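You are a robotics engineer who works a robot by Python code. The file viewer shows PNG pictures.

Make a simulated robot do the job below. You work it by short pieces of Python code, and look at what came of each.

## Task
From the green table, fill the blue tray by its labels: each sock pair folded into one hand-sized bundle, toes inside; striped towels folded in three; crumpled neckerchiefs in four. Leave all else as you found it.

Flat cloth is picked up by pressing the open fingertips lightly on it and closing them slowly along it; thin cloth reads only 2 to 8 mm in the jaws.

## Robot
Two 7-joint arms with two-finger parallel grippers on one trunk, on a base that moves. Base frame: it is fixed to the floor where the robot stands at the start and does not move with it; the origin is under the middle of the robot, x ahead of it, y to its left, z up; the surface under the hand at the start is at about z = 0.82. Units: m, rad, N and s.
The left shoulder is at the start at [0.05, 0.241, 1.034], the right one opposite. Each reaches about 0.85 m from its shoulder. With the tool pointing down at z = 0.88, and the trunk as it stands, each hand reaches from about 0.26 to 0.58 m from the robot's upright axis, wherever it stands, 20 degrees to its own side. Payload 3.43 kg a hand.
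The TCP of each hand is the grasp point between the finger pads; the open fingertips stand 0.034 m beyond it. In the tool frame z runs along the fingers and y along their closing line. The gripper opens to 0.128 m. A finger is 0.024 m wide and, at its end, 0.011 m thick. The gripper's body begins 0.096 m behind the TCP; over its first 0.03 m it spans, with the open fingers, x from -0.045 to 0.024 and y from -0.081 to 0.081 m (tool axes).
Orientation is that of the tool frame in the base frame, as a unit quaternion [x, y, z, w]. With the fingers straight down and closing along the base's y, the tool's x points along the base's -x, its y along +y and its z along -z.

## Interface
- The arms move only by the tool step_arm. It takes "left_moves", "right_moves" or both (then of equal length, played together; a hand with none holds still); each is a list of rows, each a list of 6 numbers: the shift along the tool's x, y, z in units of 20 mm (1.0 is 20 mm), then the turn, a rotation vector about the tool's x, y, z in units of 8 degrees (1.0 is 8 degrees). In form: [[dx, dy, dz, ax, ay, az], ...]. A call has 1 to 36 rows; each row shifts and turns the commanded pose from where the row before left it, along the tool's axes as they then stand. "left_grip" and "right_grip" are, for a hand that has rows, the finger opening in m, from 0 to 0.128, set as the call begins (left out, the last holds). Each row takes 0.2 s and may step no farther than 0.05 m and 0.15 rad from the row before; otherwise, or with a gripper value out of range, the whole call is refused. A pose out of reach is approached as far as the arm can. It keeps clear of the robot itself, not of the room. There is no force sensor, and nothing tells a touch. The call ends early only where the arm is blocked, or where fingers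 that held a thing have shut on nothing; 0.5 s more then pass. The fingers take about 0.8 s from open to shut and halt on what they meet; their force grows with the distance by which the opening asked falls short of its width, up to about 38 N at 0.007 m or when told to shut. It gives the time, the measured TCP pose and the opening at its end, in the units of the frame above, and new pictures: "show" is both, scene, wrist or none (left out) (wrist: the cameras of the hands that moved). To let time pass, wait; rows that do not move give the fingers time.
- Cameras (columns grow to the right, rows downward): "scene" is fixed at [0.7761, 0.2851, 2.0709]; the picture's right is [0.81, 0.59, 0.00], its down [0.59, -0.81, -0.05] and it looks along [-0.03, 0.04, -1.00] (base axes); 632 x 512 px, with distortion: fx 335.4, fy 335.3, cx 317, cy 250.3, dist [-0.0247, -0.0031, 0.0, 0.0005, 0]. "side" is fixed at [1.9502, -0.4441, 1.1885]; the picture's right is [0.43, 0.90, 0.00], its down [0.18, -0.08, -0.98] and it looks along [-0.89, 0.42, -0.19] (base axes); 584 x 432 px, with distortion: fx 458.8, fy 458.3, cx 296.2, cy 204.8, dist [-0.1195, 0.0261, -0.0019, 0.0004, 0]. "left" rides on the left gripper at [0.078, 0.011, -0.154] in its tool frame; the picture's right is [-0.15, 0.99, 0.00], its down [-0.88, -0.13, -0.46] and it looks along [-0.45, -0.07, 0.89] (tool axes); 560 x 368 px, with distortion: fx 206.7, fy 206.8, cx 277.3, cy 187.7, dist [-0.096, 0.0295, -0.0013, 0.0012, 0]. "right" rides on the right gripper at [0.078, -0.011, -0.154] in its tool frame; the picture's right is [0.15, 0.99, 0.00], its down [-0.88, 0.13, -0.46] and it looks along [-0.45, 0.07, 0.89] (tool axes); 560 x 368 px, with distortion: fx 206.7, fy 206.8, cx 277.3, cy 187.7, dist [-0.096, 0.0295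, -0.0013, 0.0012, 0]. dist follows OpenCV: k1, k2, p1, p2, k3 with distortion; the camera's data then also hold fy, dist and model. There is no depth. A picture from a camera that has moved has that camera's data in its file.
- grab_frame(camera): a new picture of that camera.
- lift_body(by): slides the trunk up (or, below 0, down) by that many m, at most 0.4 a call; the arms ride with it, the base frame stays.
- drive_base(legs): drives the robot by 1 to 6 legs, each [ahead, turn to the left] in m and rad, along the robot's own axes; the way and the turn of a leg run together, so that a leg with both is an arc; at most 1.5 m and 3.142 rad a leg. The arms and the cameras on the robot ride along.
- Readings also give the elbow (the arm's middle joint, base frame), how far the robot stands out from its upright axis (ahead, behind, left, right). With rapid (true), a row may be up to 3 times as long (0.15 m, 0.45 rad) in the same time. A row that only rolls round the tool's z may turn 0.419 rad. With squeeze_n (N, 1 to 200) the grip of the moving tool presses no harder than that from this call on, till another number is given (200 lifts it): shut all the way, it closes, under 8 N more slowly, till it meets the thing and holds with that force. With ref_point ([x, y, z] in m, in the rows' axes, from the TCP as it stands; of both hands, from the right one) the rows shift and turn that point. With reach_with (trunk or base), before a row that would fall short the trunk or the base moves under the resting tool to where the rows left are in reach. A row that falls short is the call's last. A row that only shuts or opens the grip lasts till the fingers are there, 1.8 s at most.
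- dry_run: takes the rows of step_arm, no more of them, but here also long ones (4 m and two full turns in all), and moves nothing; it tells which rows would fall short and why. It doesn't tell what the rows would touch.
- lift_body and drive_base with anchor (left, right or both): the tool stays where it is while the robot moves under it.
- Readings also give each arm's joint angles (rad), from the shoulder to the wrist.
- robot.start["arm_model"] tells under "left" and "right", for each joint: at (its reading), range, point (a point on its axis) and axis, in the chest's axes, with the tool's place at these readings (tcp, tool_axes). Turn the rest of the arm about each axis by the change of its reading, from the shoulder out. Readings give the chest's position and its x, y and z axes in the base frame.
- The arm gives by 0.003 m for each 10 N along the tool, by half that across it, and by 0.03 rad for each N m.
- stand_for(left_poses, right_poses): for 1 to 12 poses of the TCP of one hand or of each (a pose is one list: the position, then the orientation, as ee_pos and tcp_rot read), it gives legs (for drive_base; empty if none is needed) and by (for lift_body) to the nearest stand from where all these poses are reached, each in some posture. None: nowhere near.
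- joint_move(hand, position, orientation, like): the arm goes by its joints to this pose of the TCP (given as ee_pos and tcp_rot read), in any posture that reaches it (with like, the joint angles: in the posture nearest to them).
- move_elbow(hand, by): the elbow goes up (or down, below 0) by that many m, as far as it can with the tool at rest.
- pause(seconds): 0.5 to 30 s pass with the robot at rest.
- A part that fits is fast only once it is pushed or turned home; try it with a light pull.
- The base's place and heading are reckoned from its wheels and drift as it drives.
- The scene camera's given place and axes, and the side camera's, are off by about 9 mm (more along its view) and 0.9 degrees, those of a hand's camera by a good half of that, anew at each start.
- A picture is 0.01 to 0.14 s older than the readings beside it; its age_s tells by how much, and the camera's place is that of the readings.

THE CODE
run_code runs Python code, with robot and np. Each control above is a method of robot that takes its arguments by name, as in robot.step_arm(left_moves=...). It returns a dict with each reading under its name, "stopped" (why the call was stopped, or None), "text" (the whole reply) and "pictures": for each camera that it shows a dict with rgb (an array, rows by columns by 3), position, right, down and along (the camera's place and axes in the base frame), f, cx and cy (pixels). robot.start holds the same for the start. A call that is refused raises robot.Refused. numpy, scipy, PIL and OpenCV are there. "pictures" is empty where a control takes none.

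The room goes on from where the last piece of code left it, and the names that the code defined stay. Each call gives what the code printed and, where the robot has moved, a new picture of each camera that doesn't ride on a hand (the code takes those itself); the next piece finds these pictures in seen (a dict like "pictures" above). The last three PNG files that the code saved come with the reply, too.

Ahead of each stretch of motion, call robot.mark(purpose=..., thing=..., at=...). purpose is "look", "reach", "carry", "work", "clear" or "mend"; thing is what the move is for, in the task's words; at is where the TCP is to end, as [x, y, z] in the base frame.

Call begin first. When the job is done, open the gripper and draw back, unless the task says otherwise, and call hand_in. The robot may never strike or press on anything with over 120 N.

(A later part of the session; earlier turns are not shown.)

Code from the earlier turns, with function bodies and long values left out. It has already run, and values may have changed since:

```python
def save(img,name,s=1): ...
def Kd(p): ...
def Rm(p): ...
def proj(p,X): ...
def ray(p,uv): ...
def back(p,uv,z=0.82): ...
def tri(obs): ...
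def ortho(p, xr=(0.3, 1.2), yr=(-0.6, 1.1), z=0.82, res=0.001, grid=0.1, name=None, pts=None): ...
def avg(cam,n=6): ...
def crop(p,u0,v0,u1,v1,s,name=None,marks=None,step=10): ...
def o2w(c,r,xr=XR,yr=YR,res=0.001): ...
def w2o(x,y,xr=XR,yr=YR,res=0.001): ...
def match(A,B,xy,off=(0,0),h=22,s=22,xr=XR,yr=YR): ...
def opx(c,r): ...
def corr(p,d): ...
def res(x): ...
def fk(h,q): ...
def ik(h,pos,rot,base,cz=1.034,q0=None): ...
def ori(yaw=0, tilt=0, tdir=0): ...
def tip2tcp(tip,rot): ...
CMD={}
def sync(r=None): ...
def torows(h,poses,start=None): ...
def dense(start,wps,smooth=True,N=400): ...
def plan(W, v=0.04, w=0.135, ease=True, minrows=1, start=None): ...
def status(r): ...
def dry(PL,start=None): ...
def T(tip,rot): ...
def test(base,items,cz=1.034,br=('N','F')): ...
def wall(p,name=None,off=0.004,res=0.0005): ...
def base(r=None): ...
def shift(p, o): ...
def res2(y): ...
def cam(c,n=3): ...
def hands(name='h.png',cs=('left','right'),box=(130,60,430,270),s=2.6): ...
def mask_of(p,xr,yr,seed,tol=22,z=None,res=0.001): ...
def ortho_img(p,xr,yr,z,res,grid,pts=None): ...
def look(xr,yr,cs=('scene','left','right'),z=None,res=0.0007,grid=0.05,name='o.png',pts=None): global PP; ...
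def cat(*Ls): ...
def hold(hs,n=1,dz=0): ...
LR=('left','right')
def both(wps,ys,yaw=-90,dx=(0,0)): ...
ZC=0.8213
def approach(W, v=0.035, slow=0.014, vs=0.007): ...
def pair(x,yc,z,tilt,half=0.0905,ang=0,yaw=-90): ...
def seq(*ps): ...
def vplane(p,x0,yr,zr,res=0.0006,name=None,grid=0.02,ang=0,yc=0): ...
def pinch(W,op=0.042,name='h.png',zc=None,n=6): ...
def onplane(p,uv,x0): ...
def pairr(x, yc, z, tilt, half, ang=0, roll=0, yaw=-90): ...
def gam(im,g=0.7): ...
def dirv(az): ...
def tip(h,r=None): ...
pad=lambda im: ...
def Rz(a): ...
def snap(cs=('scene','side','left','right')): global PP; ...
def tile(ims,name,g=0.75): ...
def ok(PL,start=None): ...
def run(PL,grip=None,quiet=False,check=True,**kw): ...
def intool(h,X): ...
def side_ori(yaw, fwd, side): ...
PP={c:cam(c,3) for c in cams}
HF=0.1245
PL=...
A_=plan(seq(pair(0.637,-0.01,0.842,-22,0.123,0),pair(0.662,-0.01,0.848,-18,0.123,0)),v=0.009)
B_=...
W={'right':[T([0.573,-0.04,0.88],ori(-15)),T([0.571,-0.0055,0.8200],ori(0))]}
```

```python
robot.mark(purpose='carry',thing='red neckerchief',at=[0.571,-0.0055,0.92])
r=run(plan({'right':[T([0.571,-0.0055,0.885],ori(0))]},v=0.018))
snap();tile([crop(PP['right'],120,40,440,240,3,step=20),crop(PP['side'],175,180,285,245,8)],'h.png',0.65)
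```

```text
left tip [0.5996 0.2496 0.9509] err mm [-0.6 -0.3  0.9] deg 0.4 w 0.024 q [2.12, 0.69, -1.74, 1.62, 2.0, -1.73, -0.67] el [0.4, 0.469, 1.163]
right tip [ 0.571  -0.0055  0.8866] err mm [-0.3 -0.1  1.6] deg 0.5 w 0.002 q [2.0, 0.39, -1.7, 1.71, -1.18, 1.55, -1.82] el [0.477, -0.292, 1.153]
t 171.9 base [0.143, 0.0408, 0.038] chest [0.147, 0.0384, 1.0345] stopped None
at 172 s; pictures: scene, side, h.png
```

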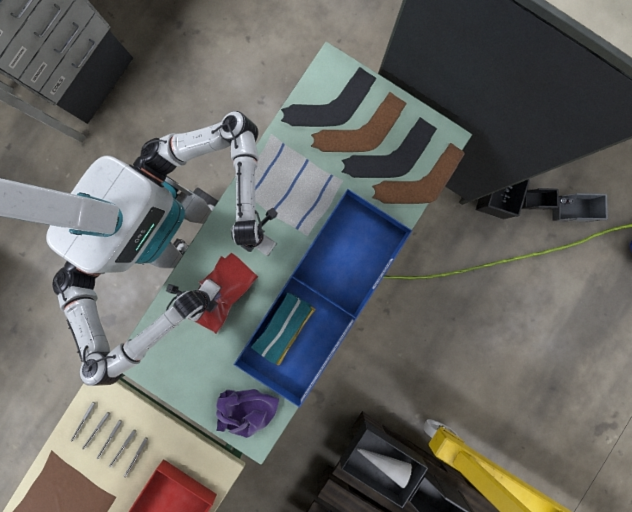

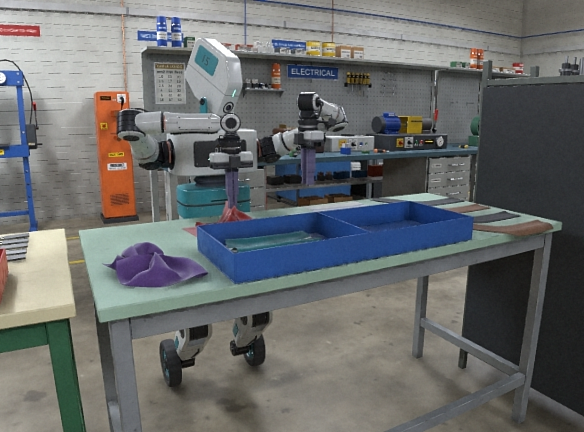

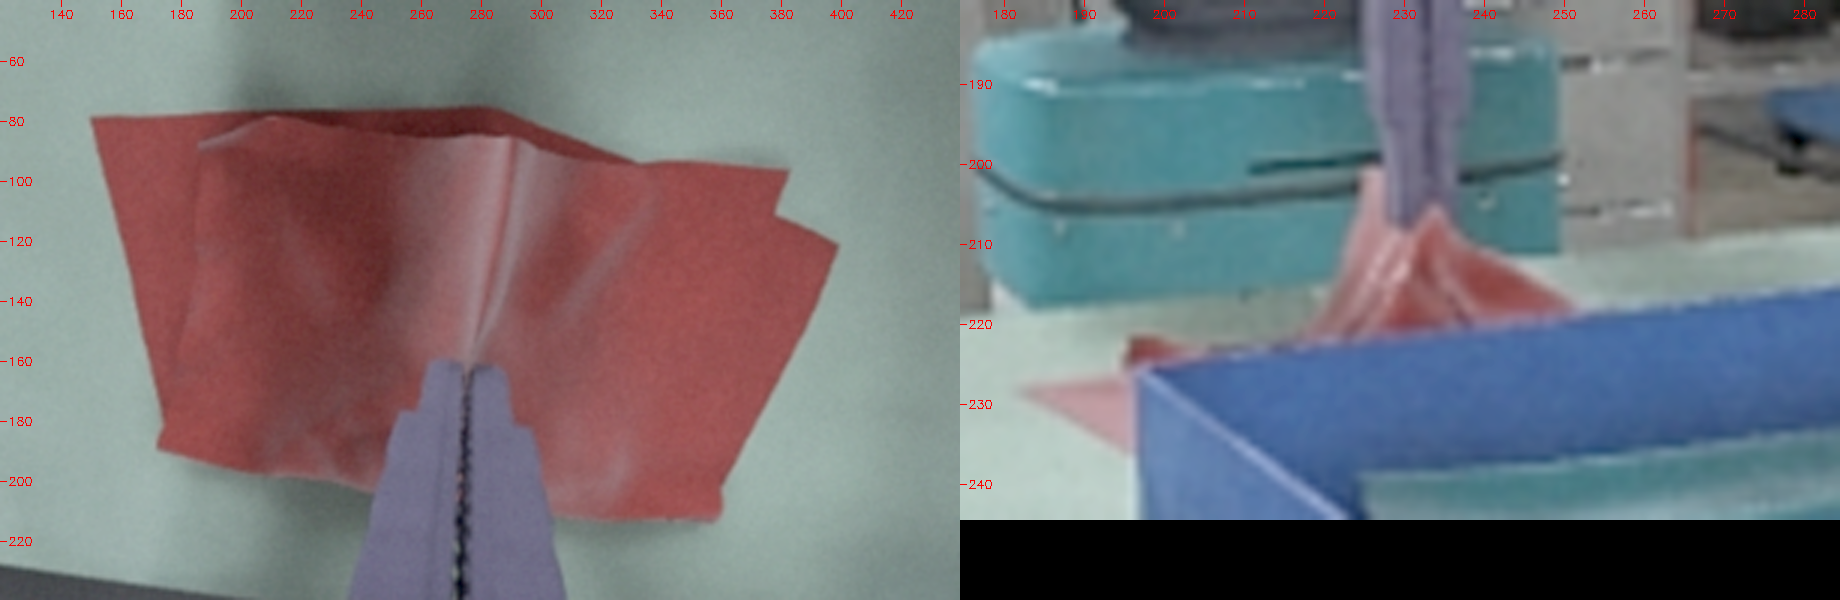

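```python
robot.mark(purpose='mend',thing='red neckerchief',at=[0.571,-0.0055,0.86])
r=run(plan({'right':[T([0.571,-0.0055,0.826],ori(0))]},v=0.012))
snap();tile([crop(PP['right'],100,40,460,260,3,step=20)],'h.png',0.65)
look((0.44,0.70),(-0.22,0.2),res=0.0005,cs=('scene','right'))
```

```text
left tip [0.5996 0.2496 0.9508] err mm [-0.6 -0.3  0.8] deg 0.4 w 0.024 q [2.12, 0.69, -1.74, 1.61, 2.0, -1.74, -0.68] el [0.4, 0.469, 1.162]
right tip [ 0.5714 -0.005   0.8275] err mm [0.3 0.2 1.5] deg 0.5 w 0.002 q [1.92, 0.4, -1.78, 1.76, -1.27, 1.44, -1.8] el [0.485, -0.294, 1.129]
t 173.7 base [0.143, 0.0408, 0.038] chest [0.1471, 0.0384, 1.0333] stopped None
at 174 s; pictures: scene, side, h.png, o.png
```

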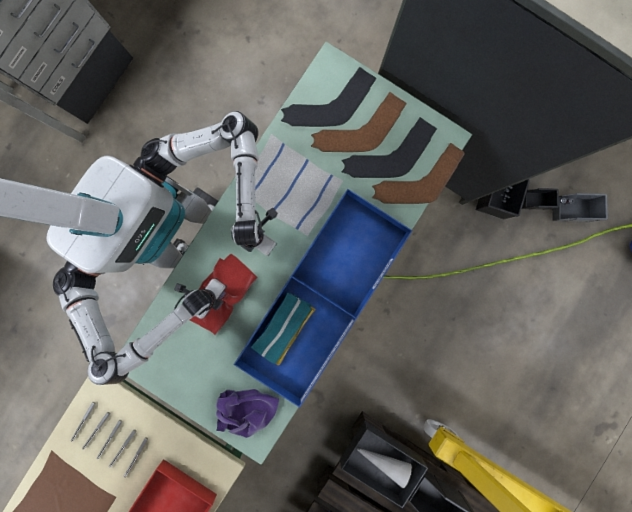

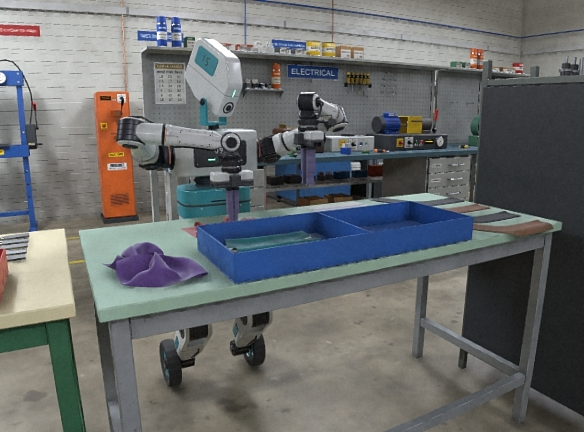

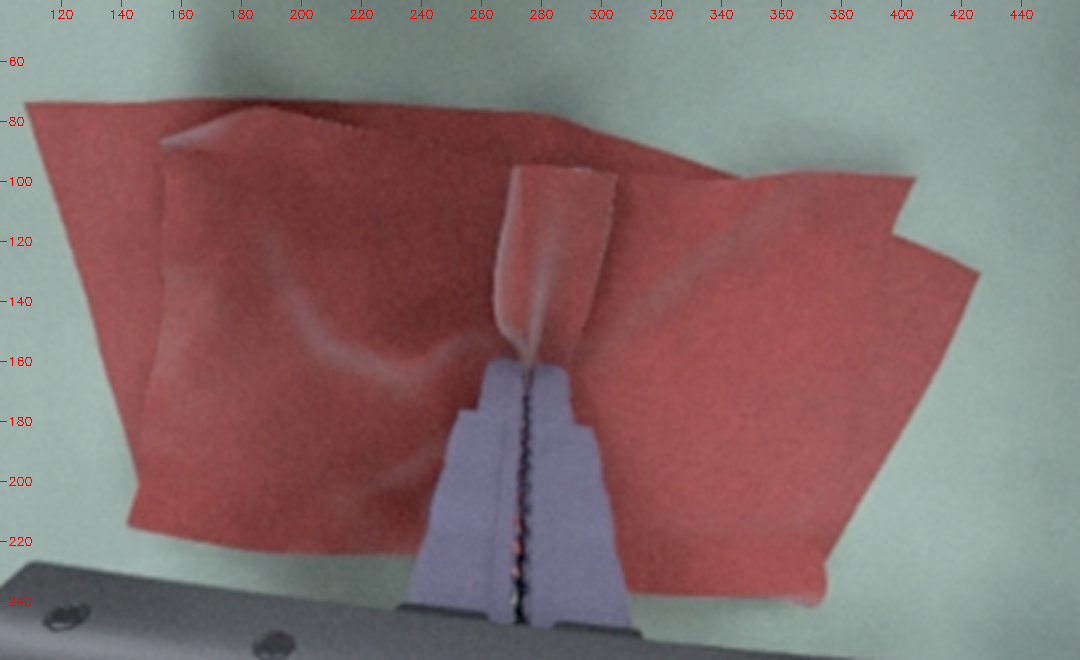

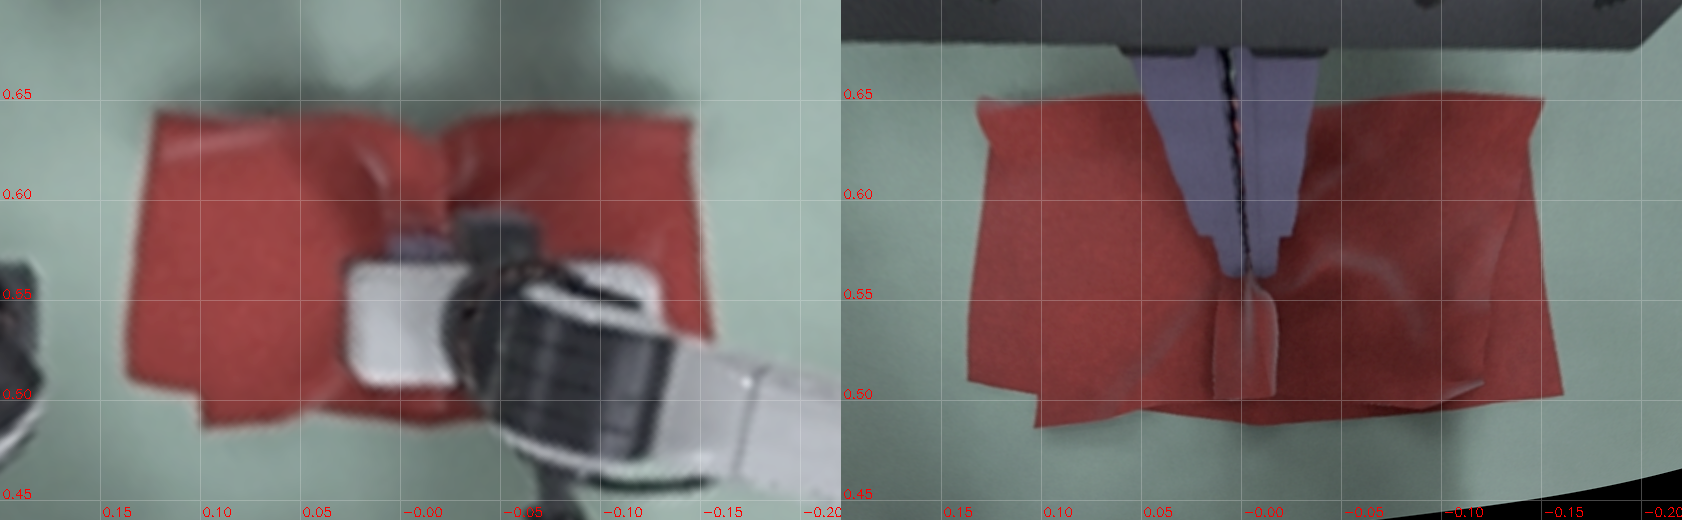

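```python
q_=T([0.571,-0.0055,0.8185],ori(0))
r=run({'right':[T([0.571,-0.0055,0.822],ori(0))]+[q_]*1},quiet=False)
r=run({'right':[q_]*6},grip={'right':0.12})
snap();tile([crop(PP['right'],60,40,500,260,3,step=20)],'h.png',0.65)
look((0.44,0.70),(-0.22,0.2),res=0.0005,cs=('scene','right'))
```

```text
left tip [0.5993 0.2497 0.951 ] err mm [-0.9 -0.2  1. ] deg 0.4 w 0.024 q [2.12, 0.69, -1.74, 1.61, 2.0, -1.73, -0.68] el [0.4, 0.469, 1.162]
right tip [ 0.5712 -0.0049  0.8225] err mm [0.1 0.3 4. ] deg 0.5 w 0.002 q [1.91, 0.4, -1.78, 1.76, -1.28, 1.43, -1.79] el [0.486, -0.294, 1.127]
t 174.3 base [0.143, 0.0408, 0.038] chest [0.1467, 0.0384, 1.0334] stopped None
left tip [0.5994 0.2498 0.9508] err mm [-0.8 -0.1  0.8] deg 0.4 w 0.024 q [2.12, 0.69, -1.74, 1.61, 2.0, -1.73, -0.68] el [0.4, 0.469, 1.162]
right tip [ 0.5715 -0.0046  0.8216] err mm [0.5 0.8 3.1] deg 0.2 w 0.12 q [1.91, 0.39, -1.79, 1.76, -1.28, 1.43, -1.79] el [0.487, -0.292, 1.127]
t 176.9 base [0.143, 0.0408, 0.038] chest [0.1469, 0.0385, 1.0333] stopped None
at 177 s; pictures: scene, side, h.png, o.png
```

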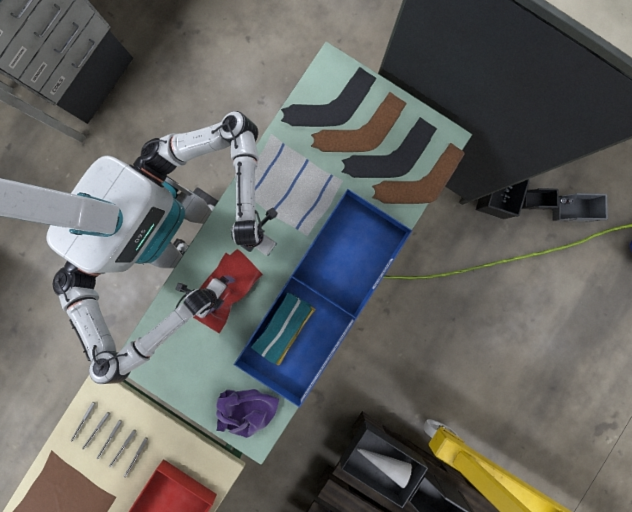

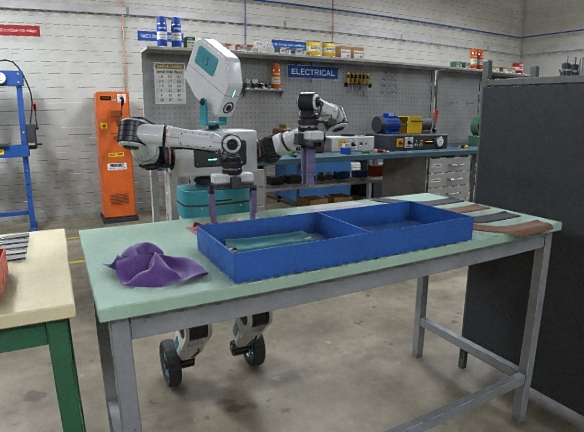

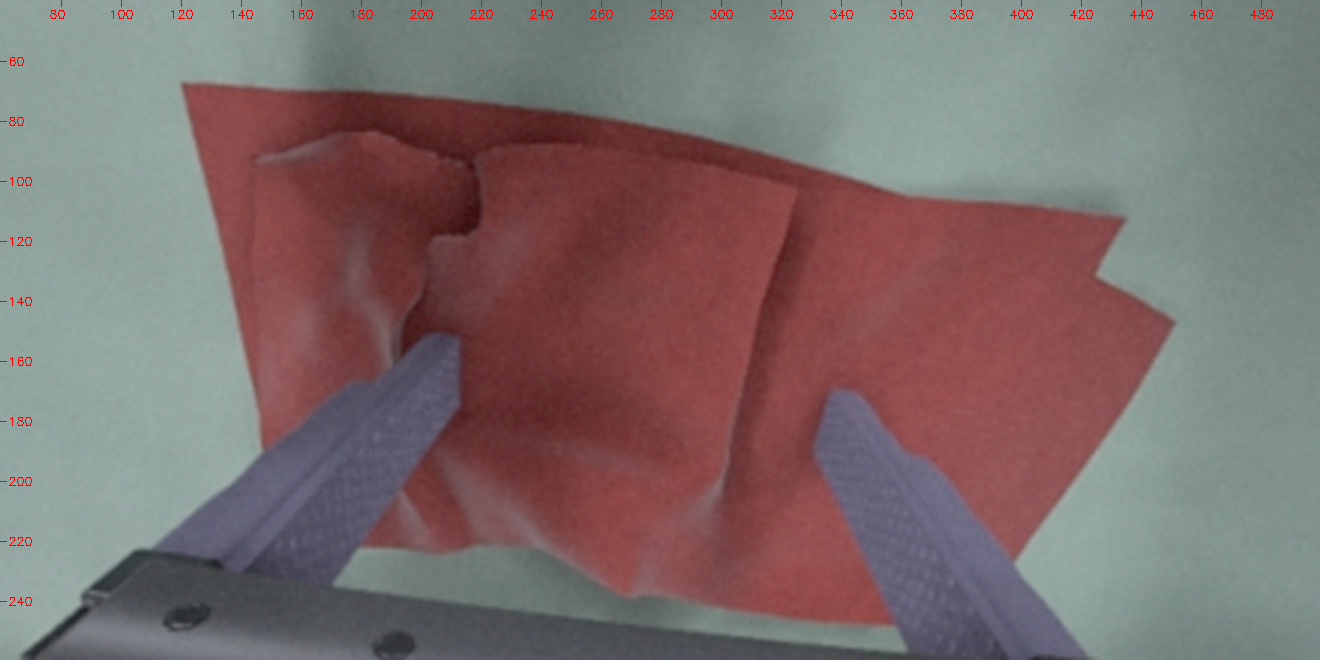

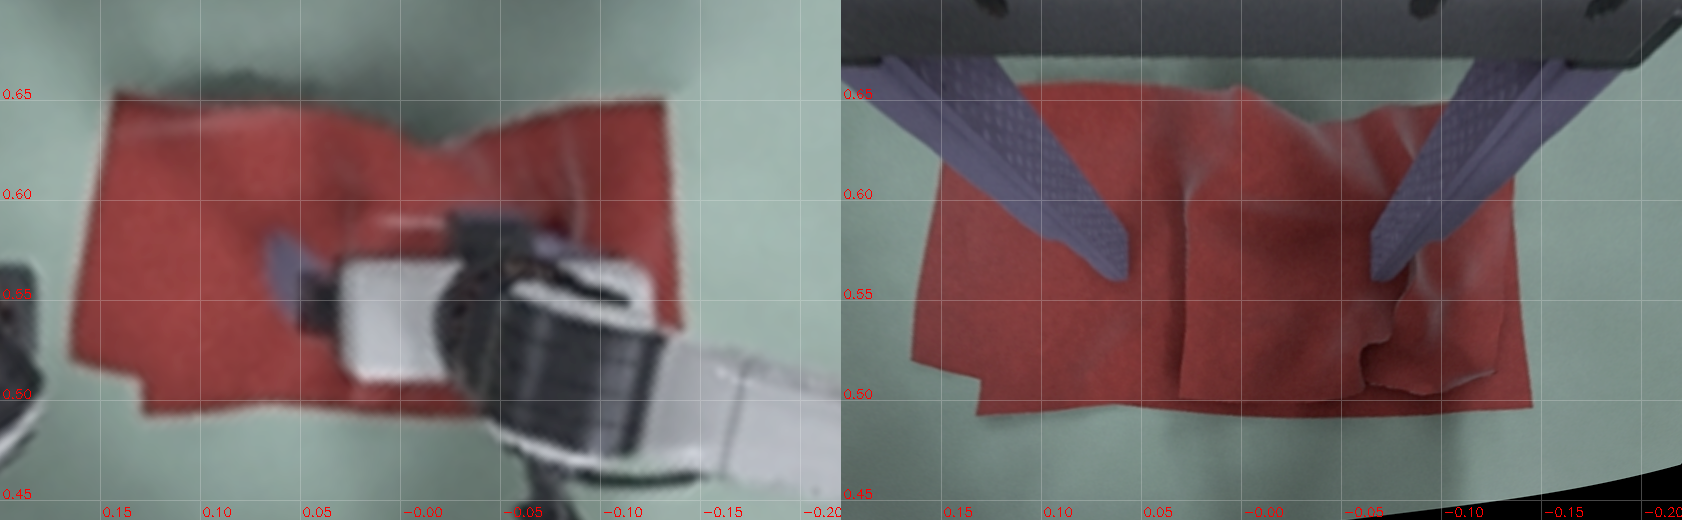

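```python
robot.mark(purpose='mend',thing='red neckerchief',at=[0.645,-0.108,0.89])
W={'left':[T([0.605,0.23,0.94],ori(-90)),T([0.625,0.16,0.90],ori(-90)),T([0.64,0.12,0.865],ori(-90))],
   'right':[T([0.572,-0.008,0.86],ori(-3)),T([0.61,-0.07,0.875],ori(-50)),T([0.64,-0.108,0.865],ori(-90))]}
r=run(plan(W,v=0.035,w=0.135),grip={'left':0.036})
look((0.47,0.70),(-0.18,0.2),res=0.0007)
PP['side']=cam('side');tile([crop(PP['left'],170,60,400,220,4),crop(PP['right'],150,60,380,220,4)],'h.png',0.6)
```

```text
left tip [0.6399 0.1197 0.8666] err mm [-0.3 -0.2  1.6] deg 0.4 w 0.036 q [1.93, 0.32, -1.77, 1.43, 1.92, -1.54, -0.54] el [0.469, 0.369, 1.136]
right tip [ 0.6407 -0.1078  0.8661] err mm [0.7 0.1 1.1] deg 0.2 w 0.12 q [2.06, 0.56, -1.94, 1.58, -1.16, 1.48, -0.61] el [0.453, -0.343, 1.155]
t 180.2 base [0.143, 0.0408, 0.038] chest [0.1471, 0.0383, 1.0341] stopped None
at 180 s; pictures: scene, side, o.png, h.png
```

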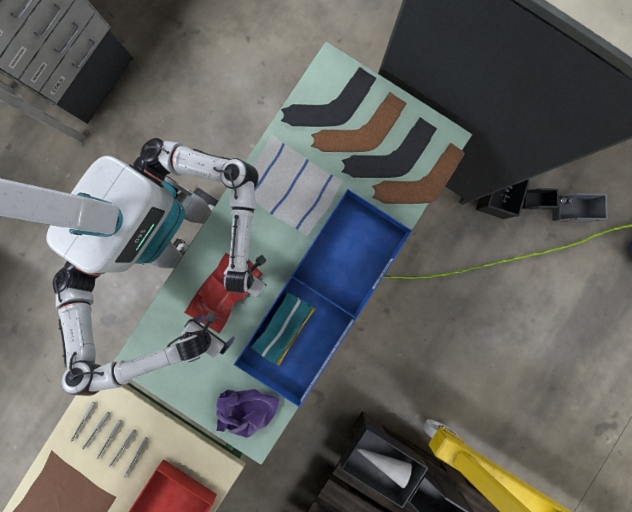

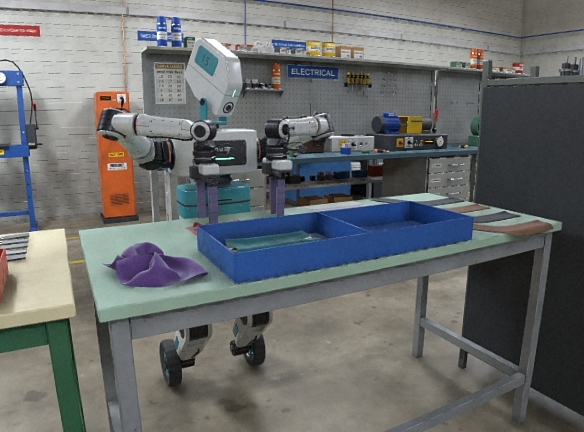

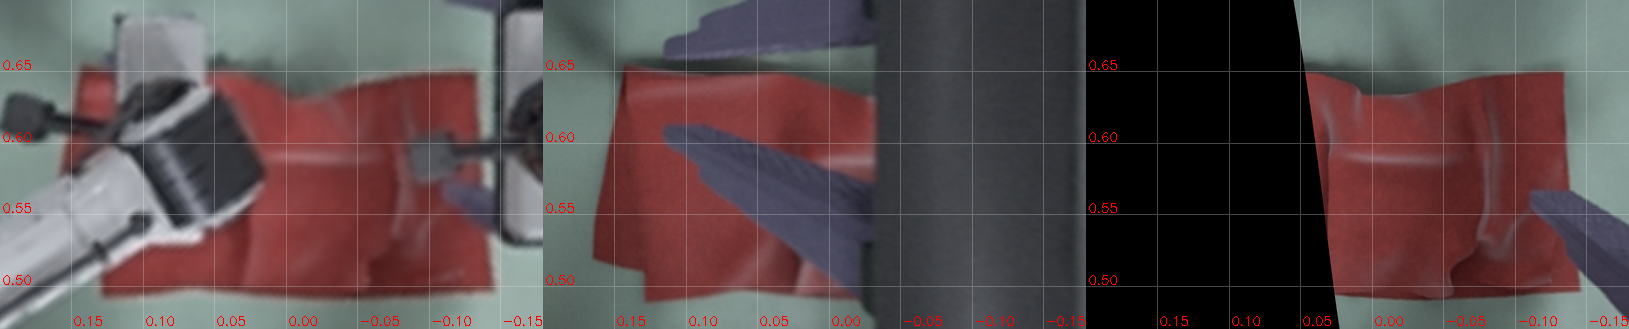

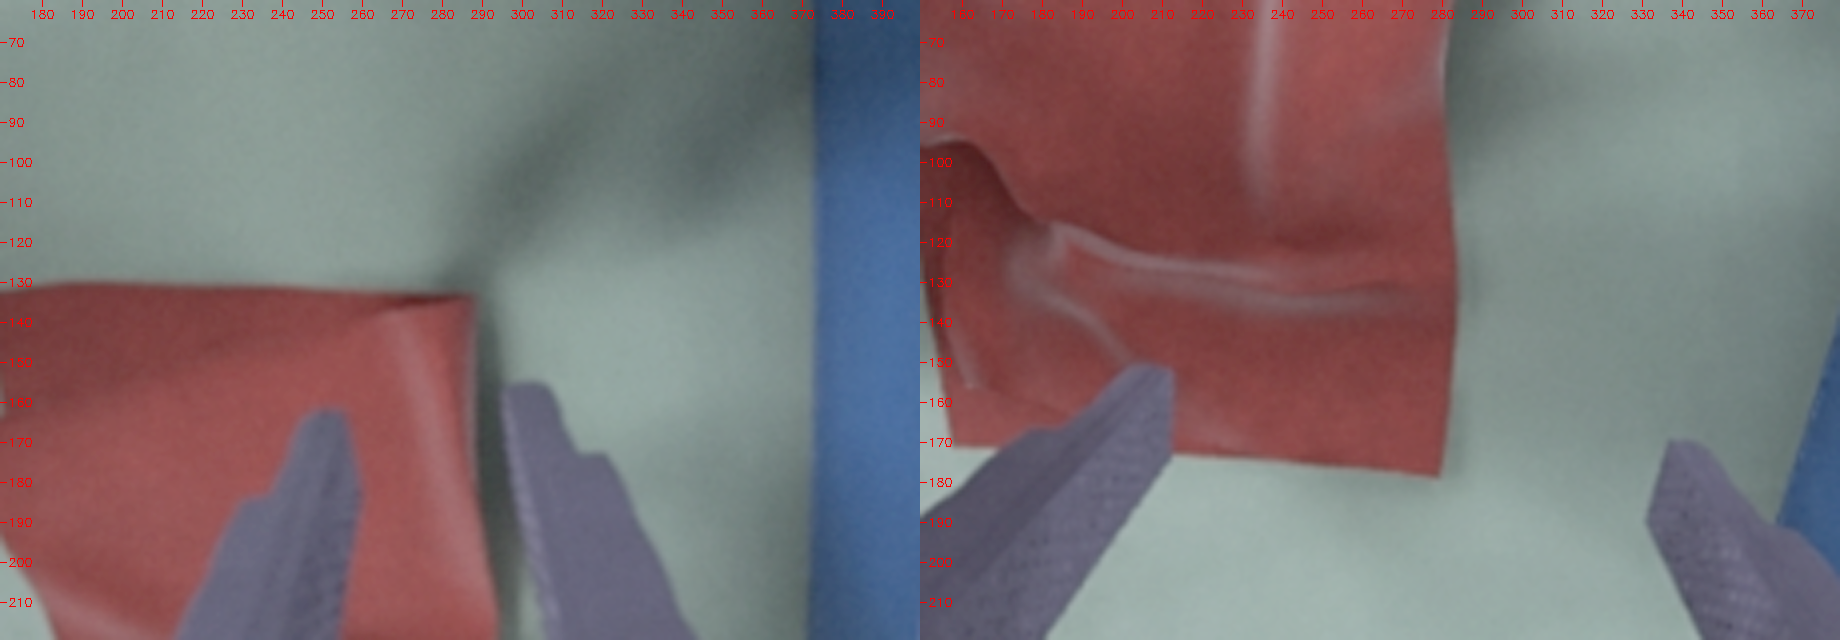

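```python
for h in LR: CMD[h]=(CMD[h][0]+[0,0,0.0012],CMD[h][1])
W={'left':[T([0.638,0.119,ZC-0.003],ori(-93))],'right':[T([0.636,-0.108,ZC-0.003],ori(-88))]}
PL=approach(W,v=0.012,slow=0.012);r=run(PL,grip={'left':0.036,'right':0.036})
r=run(hold(LR,6),grip={'left':0,'right':0},squeeze_n=25)
look((0.47,0.70),(-0.18,0.2),res=0.0007)
tile([crop(PP['left'],170,60,400,220,4),crop(PP['right'],150,60,380,220,4)],'h.png',0.6)
```

```text
left tip [0.6382 0.1186 0.8217] err mm [ 0.1 -0.3  3.4] deg 0.3 w 0.036 q [1.87, 0.32, -1.81, 1.46, 1.87, -1.46, -0.56] el [0.475, 0.37, 1.118]
right tip [ 0.6355 -0.1074  0.8215] err mm [-0.4  0.6  3.2] deg 0.3 w 0.0553 q [2.0, 0.57, -1.98, 1.64, -1.22, 1.39, -0.61] el [0.459, -0.345, 1.138]
t 182.6 base [0.143, 0.0408, 0.038] chest [0.1462, 0.0385, 1.0341] stopped None
left tip [0.6381 0.1184 0.8218] err mm [ 0.  -0.6  3.5] deg 0.3 w 0.002 q [1.87, 0.32, -1.81, 1.47, 1.86, -1.46, -0.56] el [0.475, 0.37, 1.118]
right tip [ 0.636  -0.1065  0.8222] err mm [-0.2  1.2  3.9] deg 0.6 w 0.0063 q [2.0, 0.58, -1.98, 1.65, -1.23, 1.38, -0.61] el [0.458, -0.347, 1.138]
t 185.8 base [0.143, 0.0408, 0.038] chest [0.1462, 0.0384, 1.0342] stopped None
at 186 s; pictures: scene, side, o.png, h.png
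```

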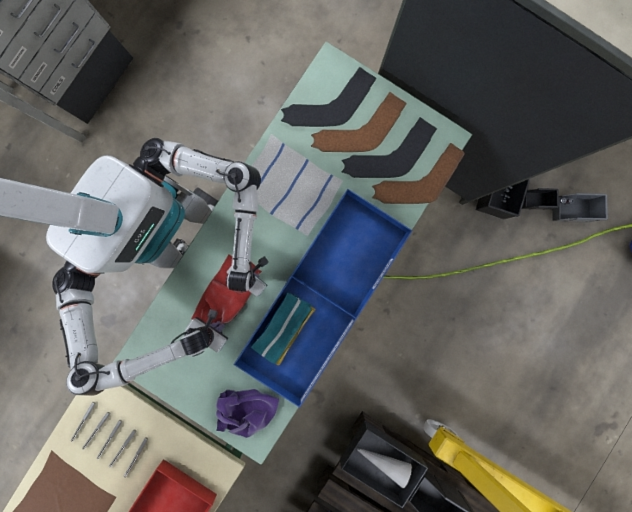

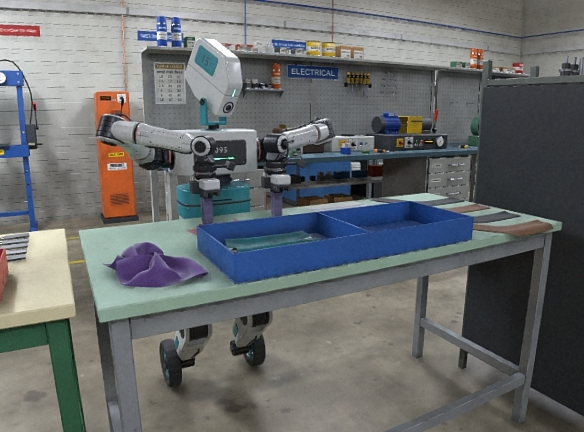

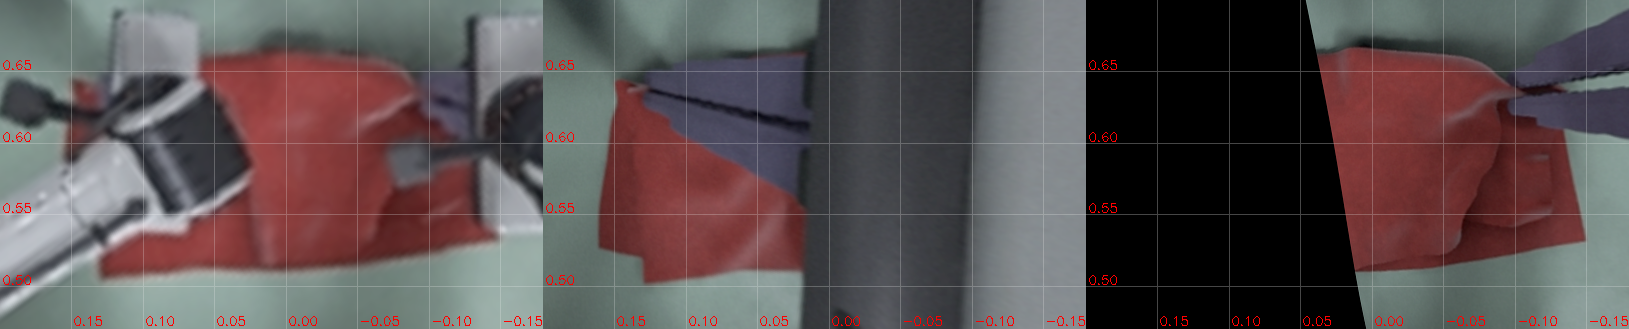

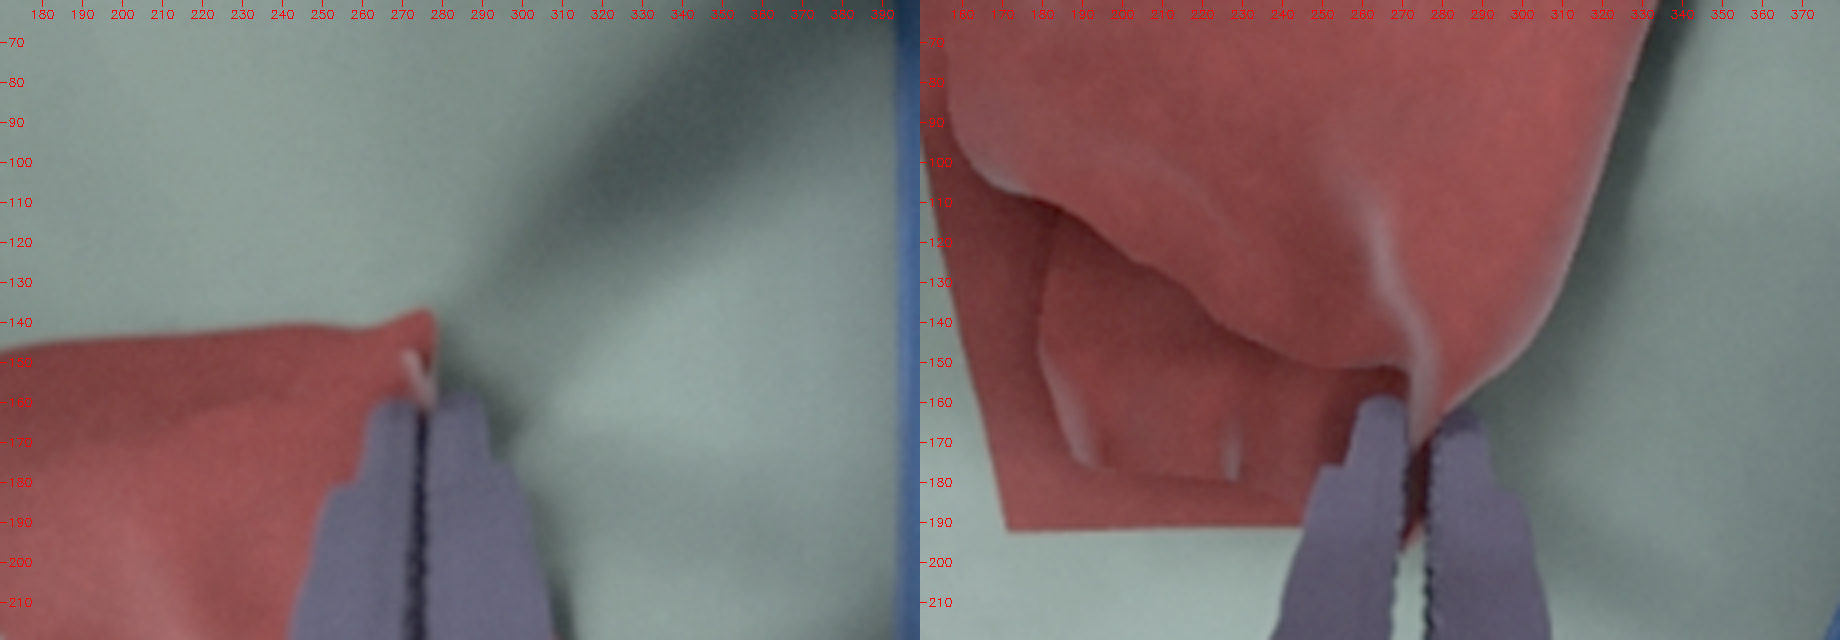

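```python
robot.mark(purpose='mend',thing='red neckerchief',at=[0.5,0.13,1.04])
PL=plan(seq(pair(0.62,0.004,0.89,0,0.12,0),pair(0.55,0.0,0.98,0,0.128,0),pair(0.49,0.0,1.0,0,0.129,0)),v=0.028)
r=run(PL)
```

```text
left tip [0.4892 0.129  0.9991] err mm [-1.   0.2 -0.9] deg 0.6 w 0.002 q [2.25, 0.48, -1.58, 1.81, 2.23, -1.71, -0.23] el [0.406, 0.415, 1.213]
right tip [ 0.4903 -0.1291  0.9989] err mm [ 0.1 -0.4 -1.1] deg 0.6 w 0.003 q [2.44, 0.78, -1.79, 1.95, -0.86, 1.71, -0.38] el [0.366, -0.4, 1.211]
t 188.5 base [0.143, 0.0408, 0.038] chest [0.1472, 0.0384, 1.035] stopped None
at 189 s; pictures: scene, side
```

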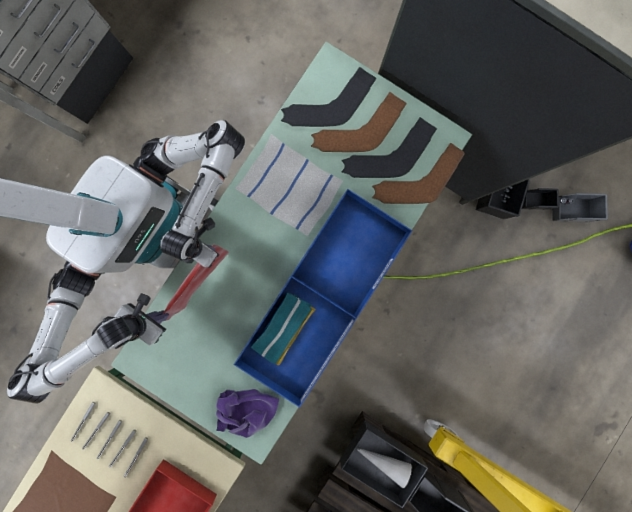

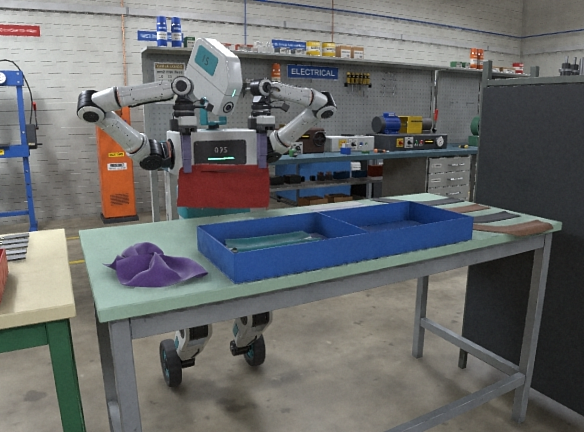

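```python
snap();vplane(PP['side'],0.49,(-0.22,0.2),(0.82,1.06),name='b.png')
tile([crop(PP['left'],180,60,380,220,4,step=20),crop(PP['right'],180,0,380,220,4,step=20)],'h.png',0.65)
```

```text
at 190 s; pictures: b.png, h.png
```

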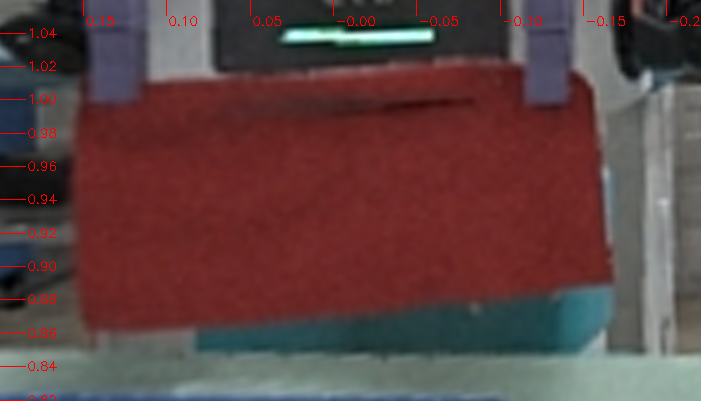

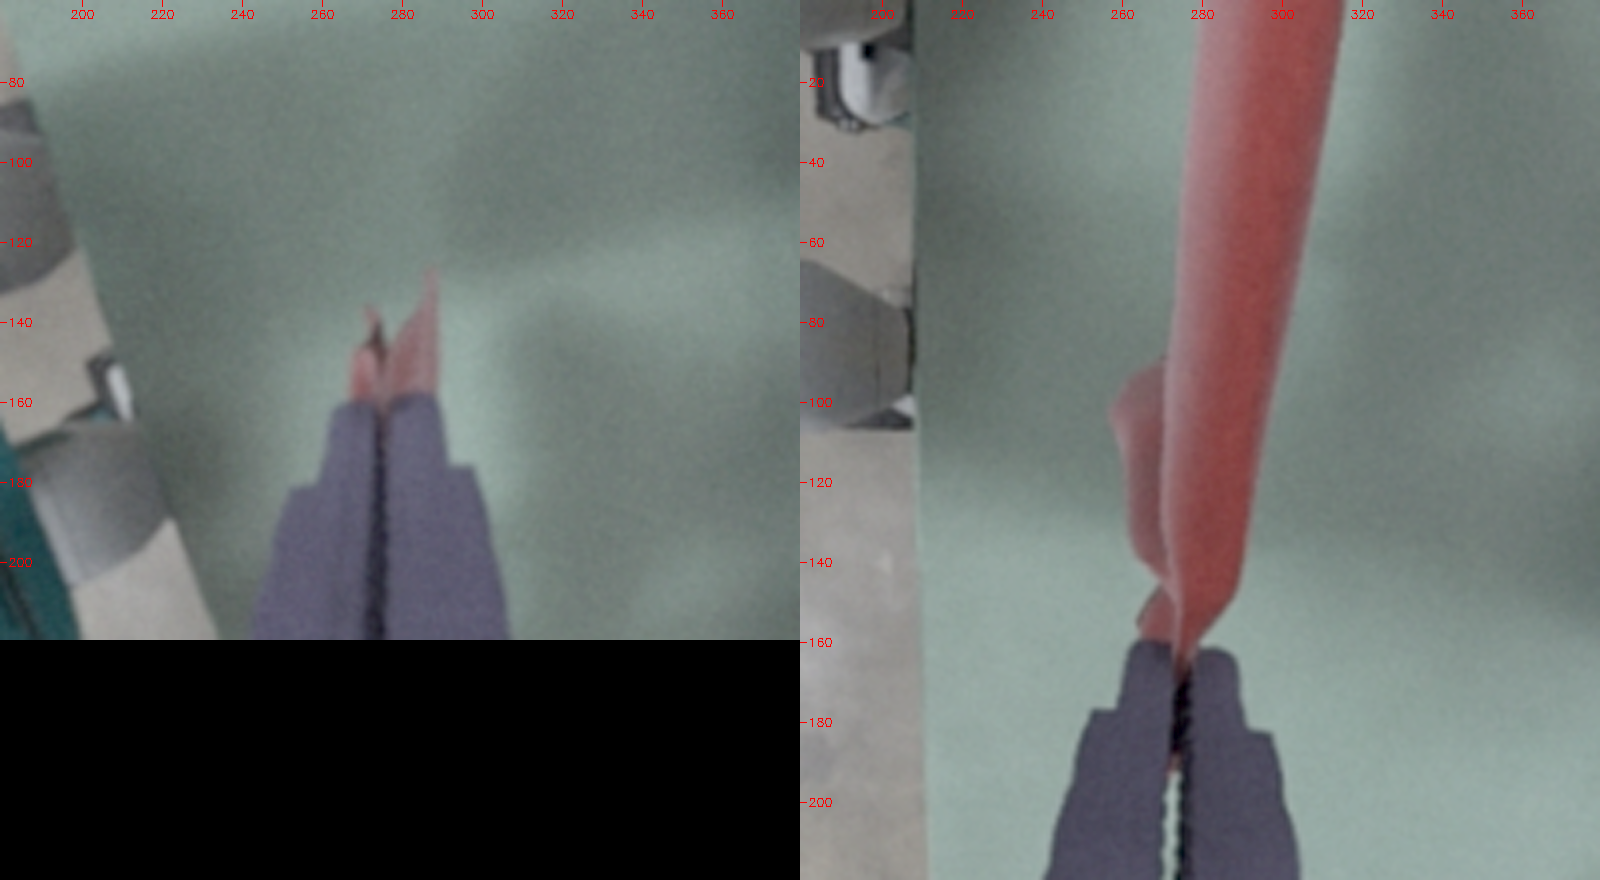

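```python
def two(l,r_,tl=0,tr=None,yaw=-90): return {'left':T(l,ori(yaw,tl)),'right':T(r_,ori(yaw,tl if tr is None else tr))}
PL=plan(seq(two([0.48,0.129,0.968],[0.48,-0.129,0.944]),two([0.505,0.129,0.942],[0.505,-0.129,0.918]),two([0.575,0.128,0.878],[0.57,-0.129,0.862],5,12),two([0.632,0.127,0.832],[0.609,-0.129,0.83],8,24)),v=0.018)
r=run(PL,quiet=True)
A_=plan(seq(two([0.64,0.127,0.836],[0.613,-0.129,0.84],8,24),two([0.645,0.127,0.86],[0.612,-0.129,0.865],6,20)),v=0.008)
B_=plan({'left':[T([0.635,0.16,0.90],ori(-90,3)),T([0.60,0.25,0.95],ori(-90))],'right':[T([0.60,-0.129,0.895],ori(-85,10)),T([0.58,-0.12,0.915],ori(-70))]},v=0.035,start={h:A_[h][-1] for h in LR})
r=run(cat(hold(LR,3),A_,B_),grip={'left':0.03,'right':0.046},squeeze_n=200)
look((0.44,0.70),(-0.22,0.2),res=0.0005,cs=('scene','right'))
tile([crop(cam('right',4),130,0,420,240,4,step=20)],'h.png',0.6)
```

```text
left tip [0.5993 0.2505 0.9491] err mm [-0.9  0.8 -0.9] deg 0.7 w 0.03 q [2.12, 0.7, -1.74, 1.62, 2.0, -1.73, -0.68] el [0.399, 0.471, 1.161]
right tip [ 0.5806 -0.1203  0.9147] err mm [ 0.5 -0.7 -0.3] deg 0.6 w 0.0455 q [2.19, 0.69, -1.88, 1.8, -1.09, 1.56, -0.85] el [0.419, -0.377, 1.174]
t 197.4 base [0.143, 0.0408, 0.038] chest [0.1471, 0.0384, 1.0339] stopped None
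at 197 s; pictures: scene, side, o.png, h.png
```

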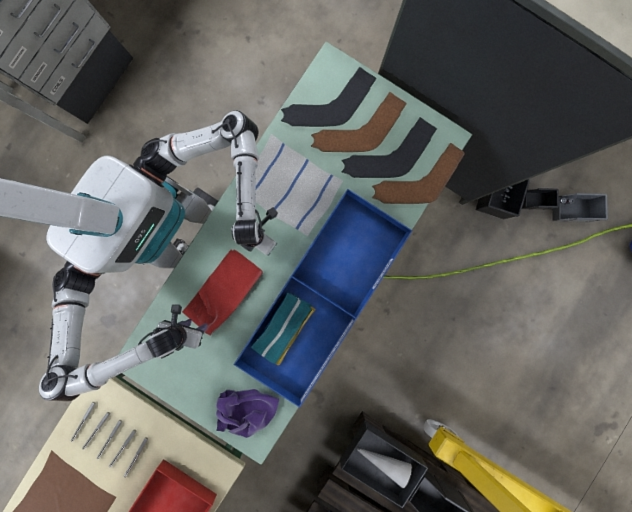

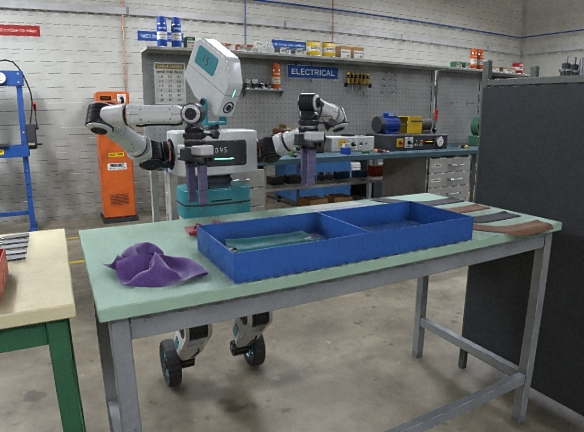

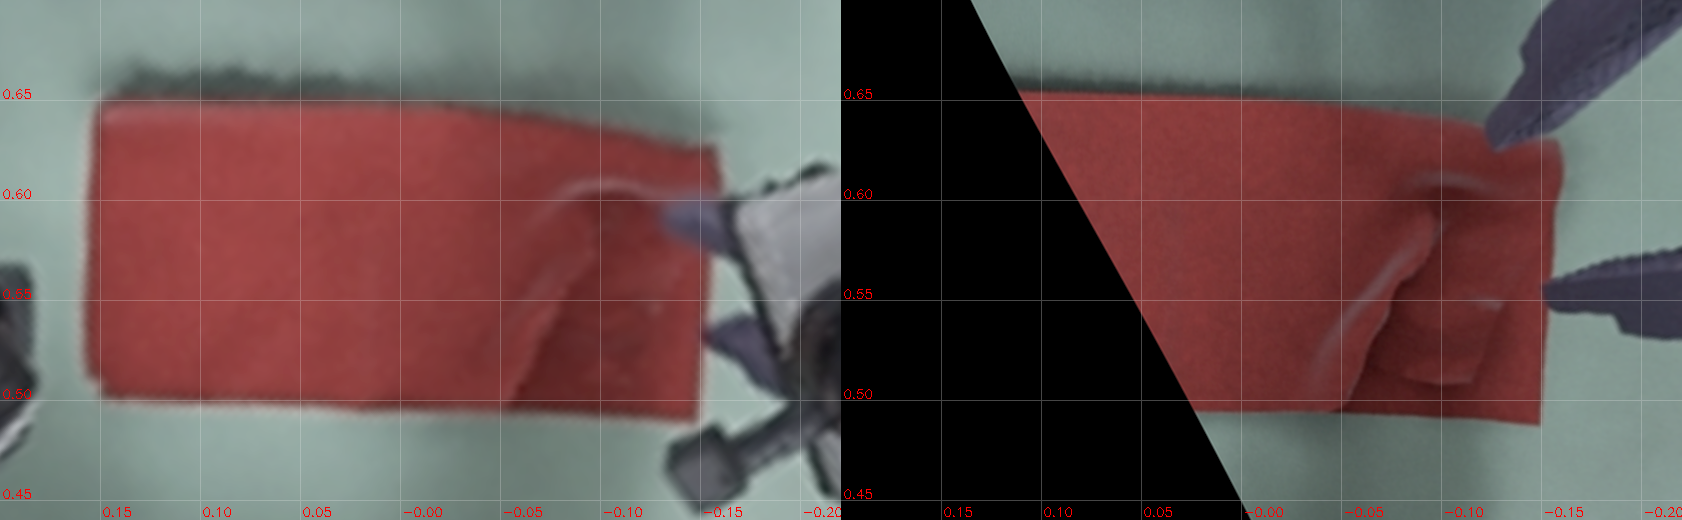

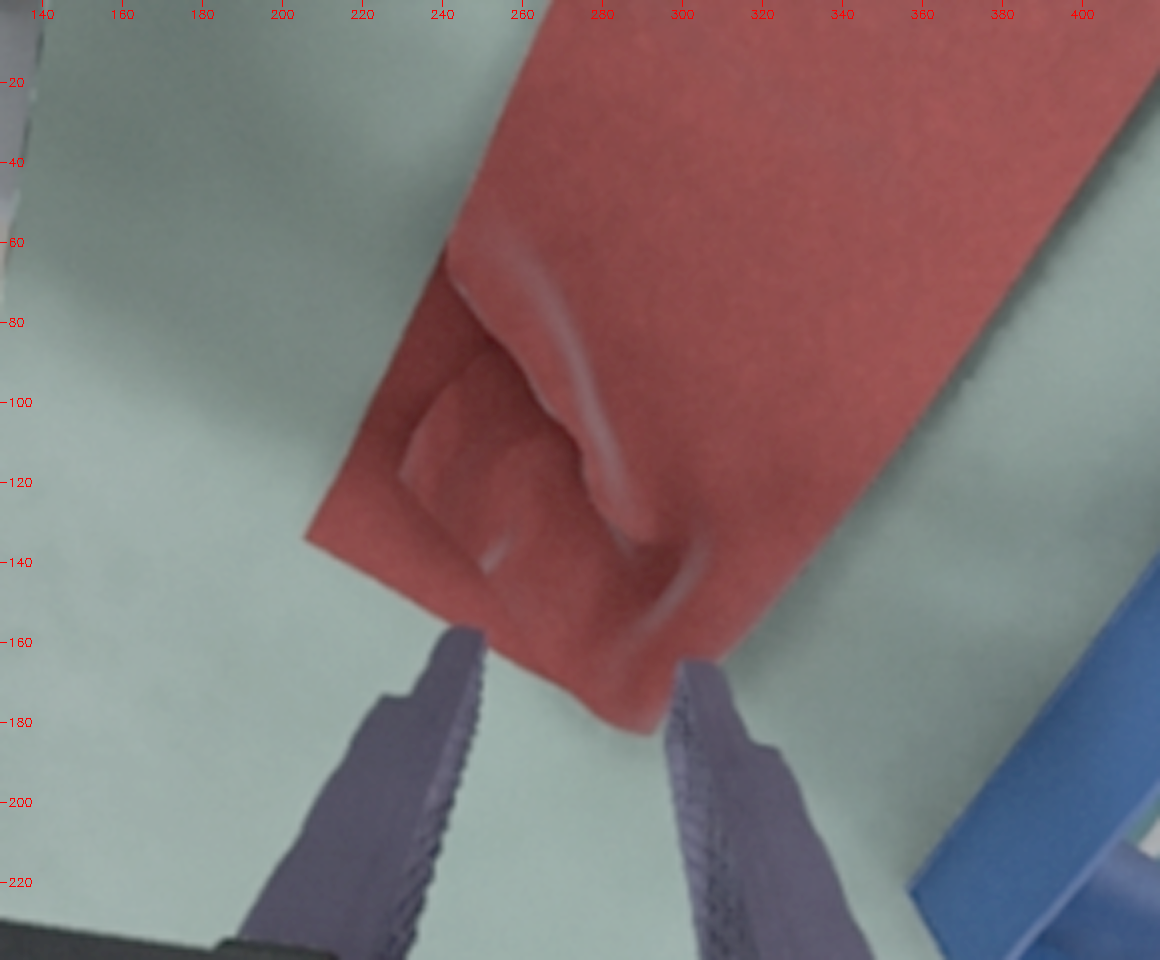

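```python
def enh(im,lo=1,hi=99):
    g=im[...,0].astype(float);m=(im[...,0].astype(int)-im[...,1])>12
    a,b=np.percentile(g[m],[lo,hi]);o=np.clip((g-a)/(b-a),0,1)*255
    out=np.dstack([o,o,o]).astype(np.uint8);out[~m]=im[~m];return out
pr=cam('right',10);pc=cam('scene',10);ps=cam('side',6)
tile([enh(crop(pr,195,35,335,195,6)),enh(crop(pc,175,290,230,345,12))],'h.png',1)
tile([crop(ps,175,210,215,245,20)],'b.png')
```

```text
at 197 s; pictures: h.png, b.png
```

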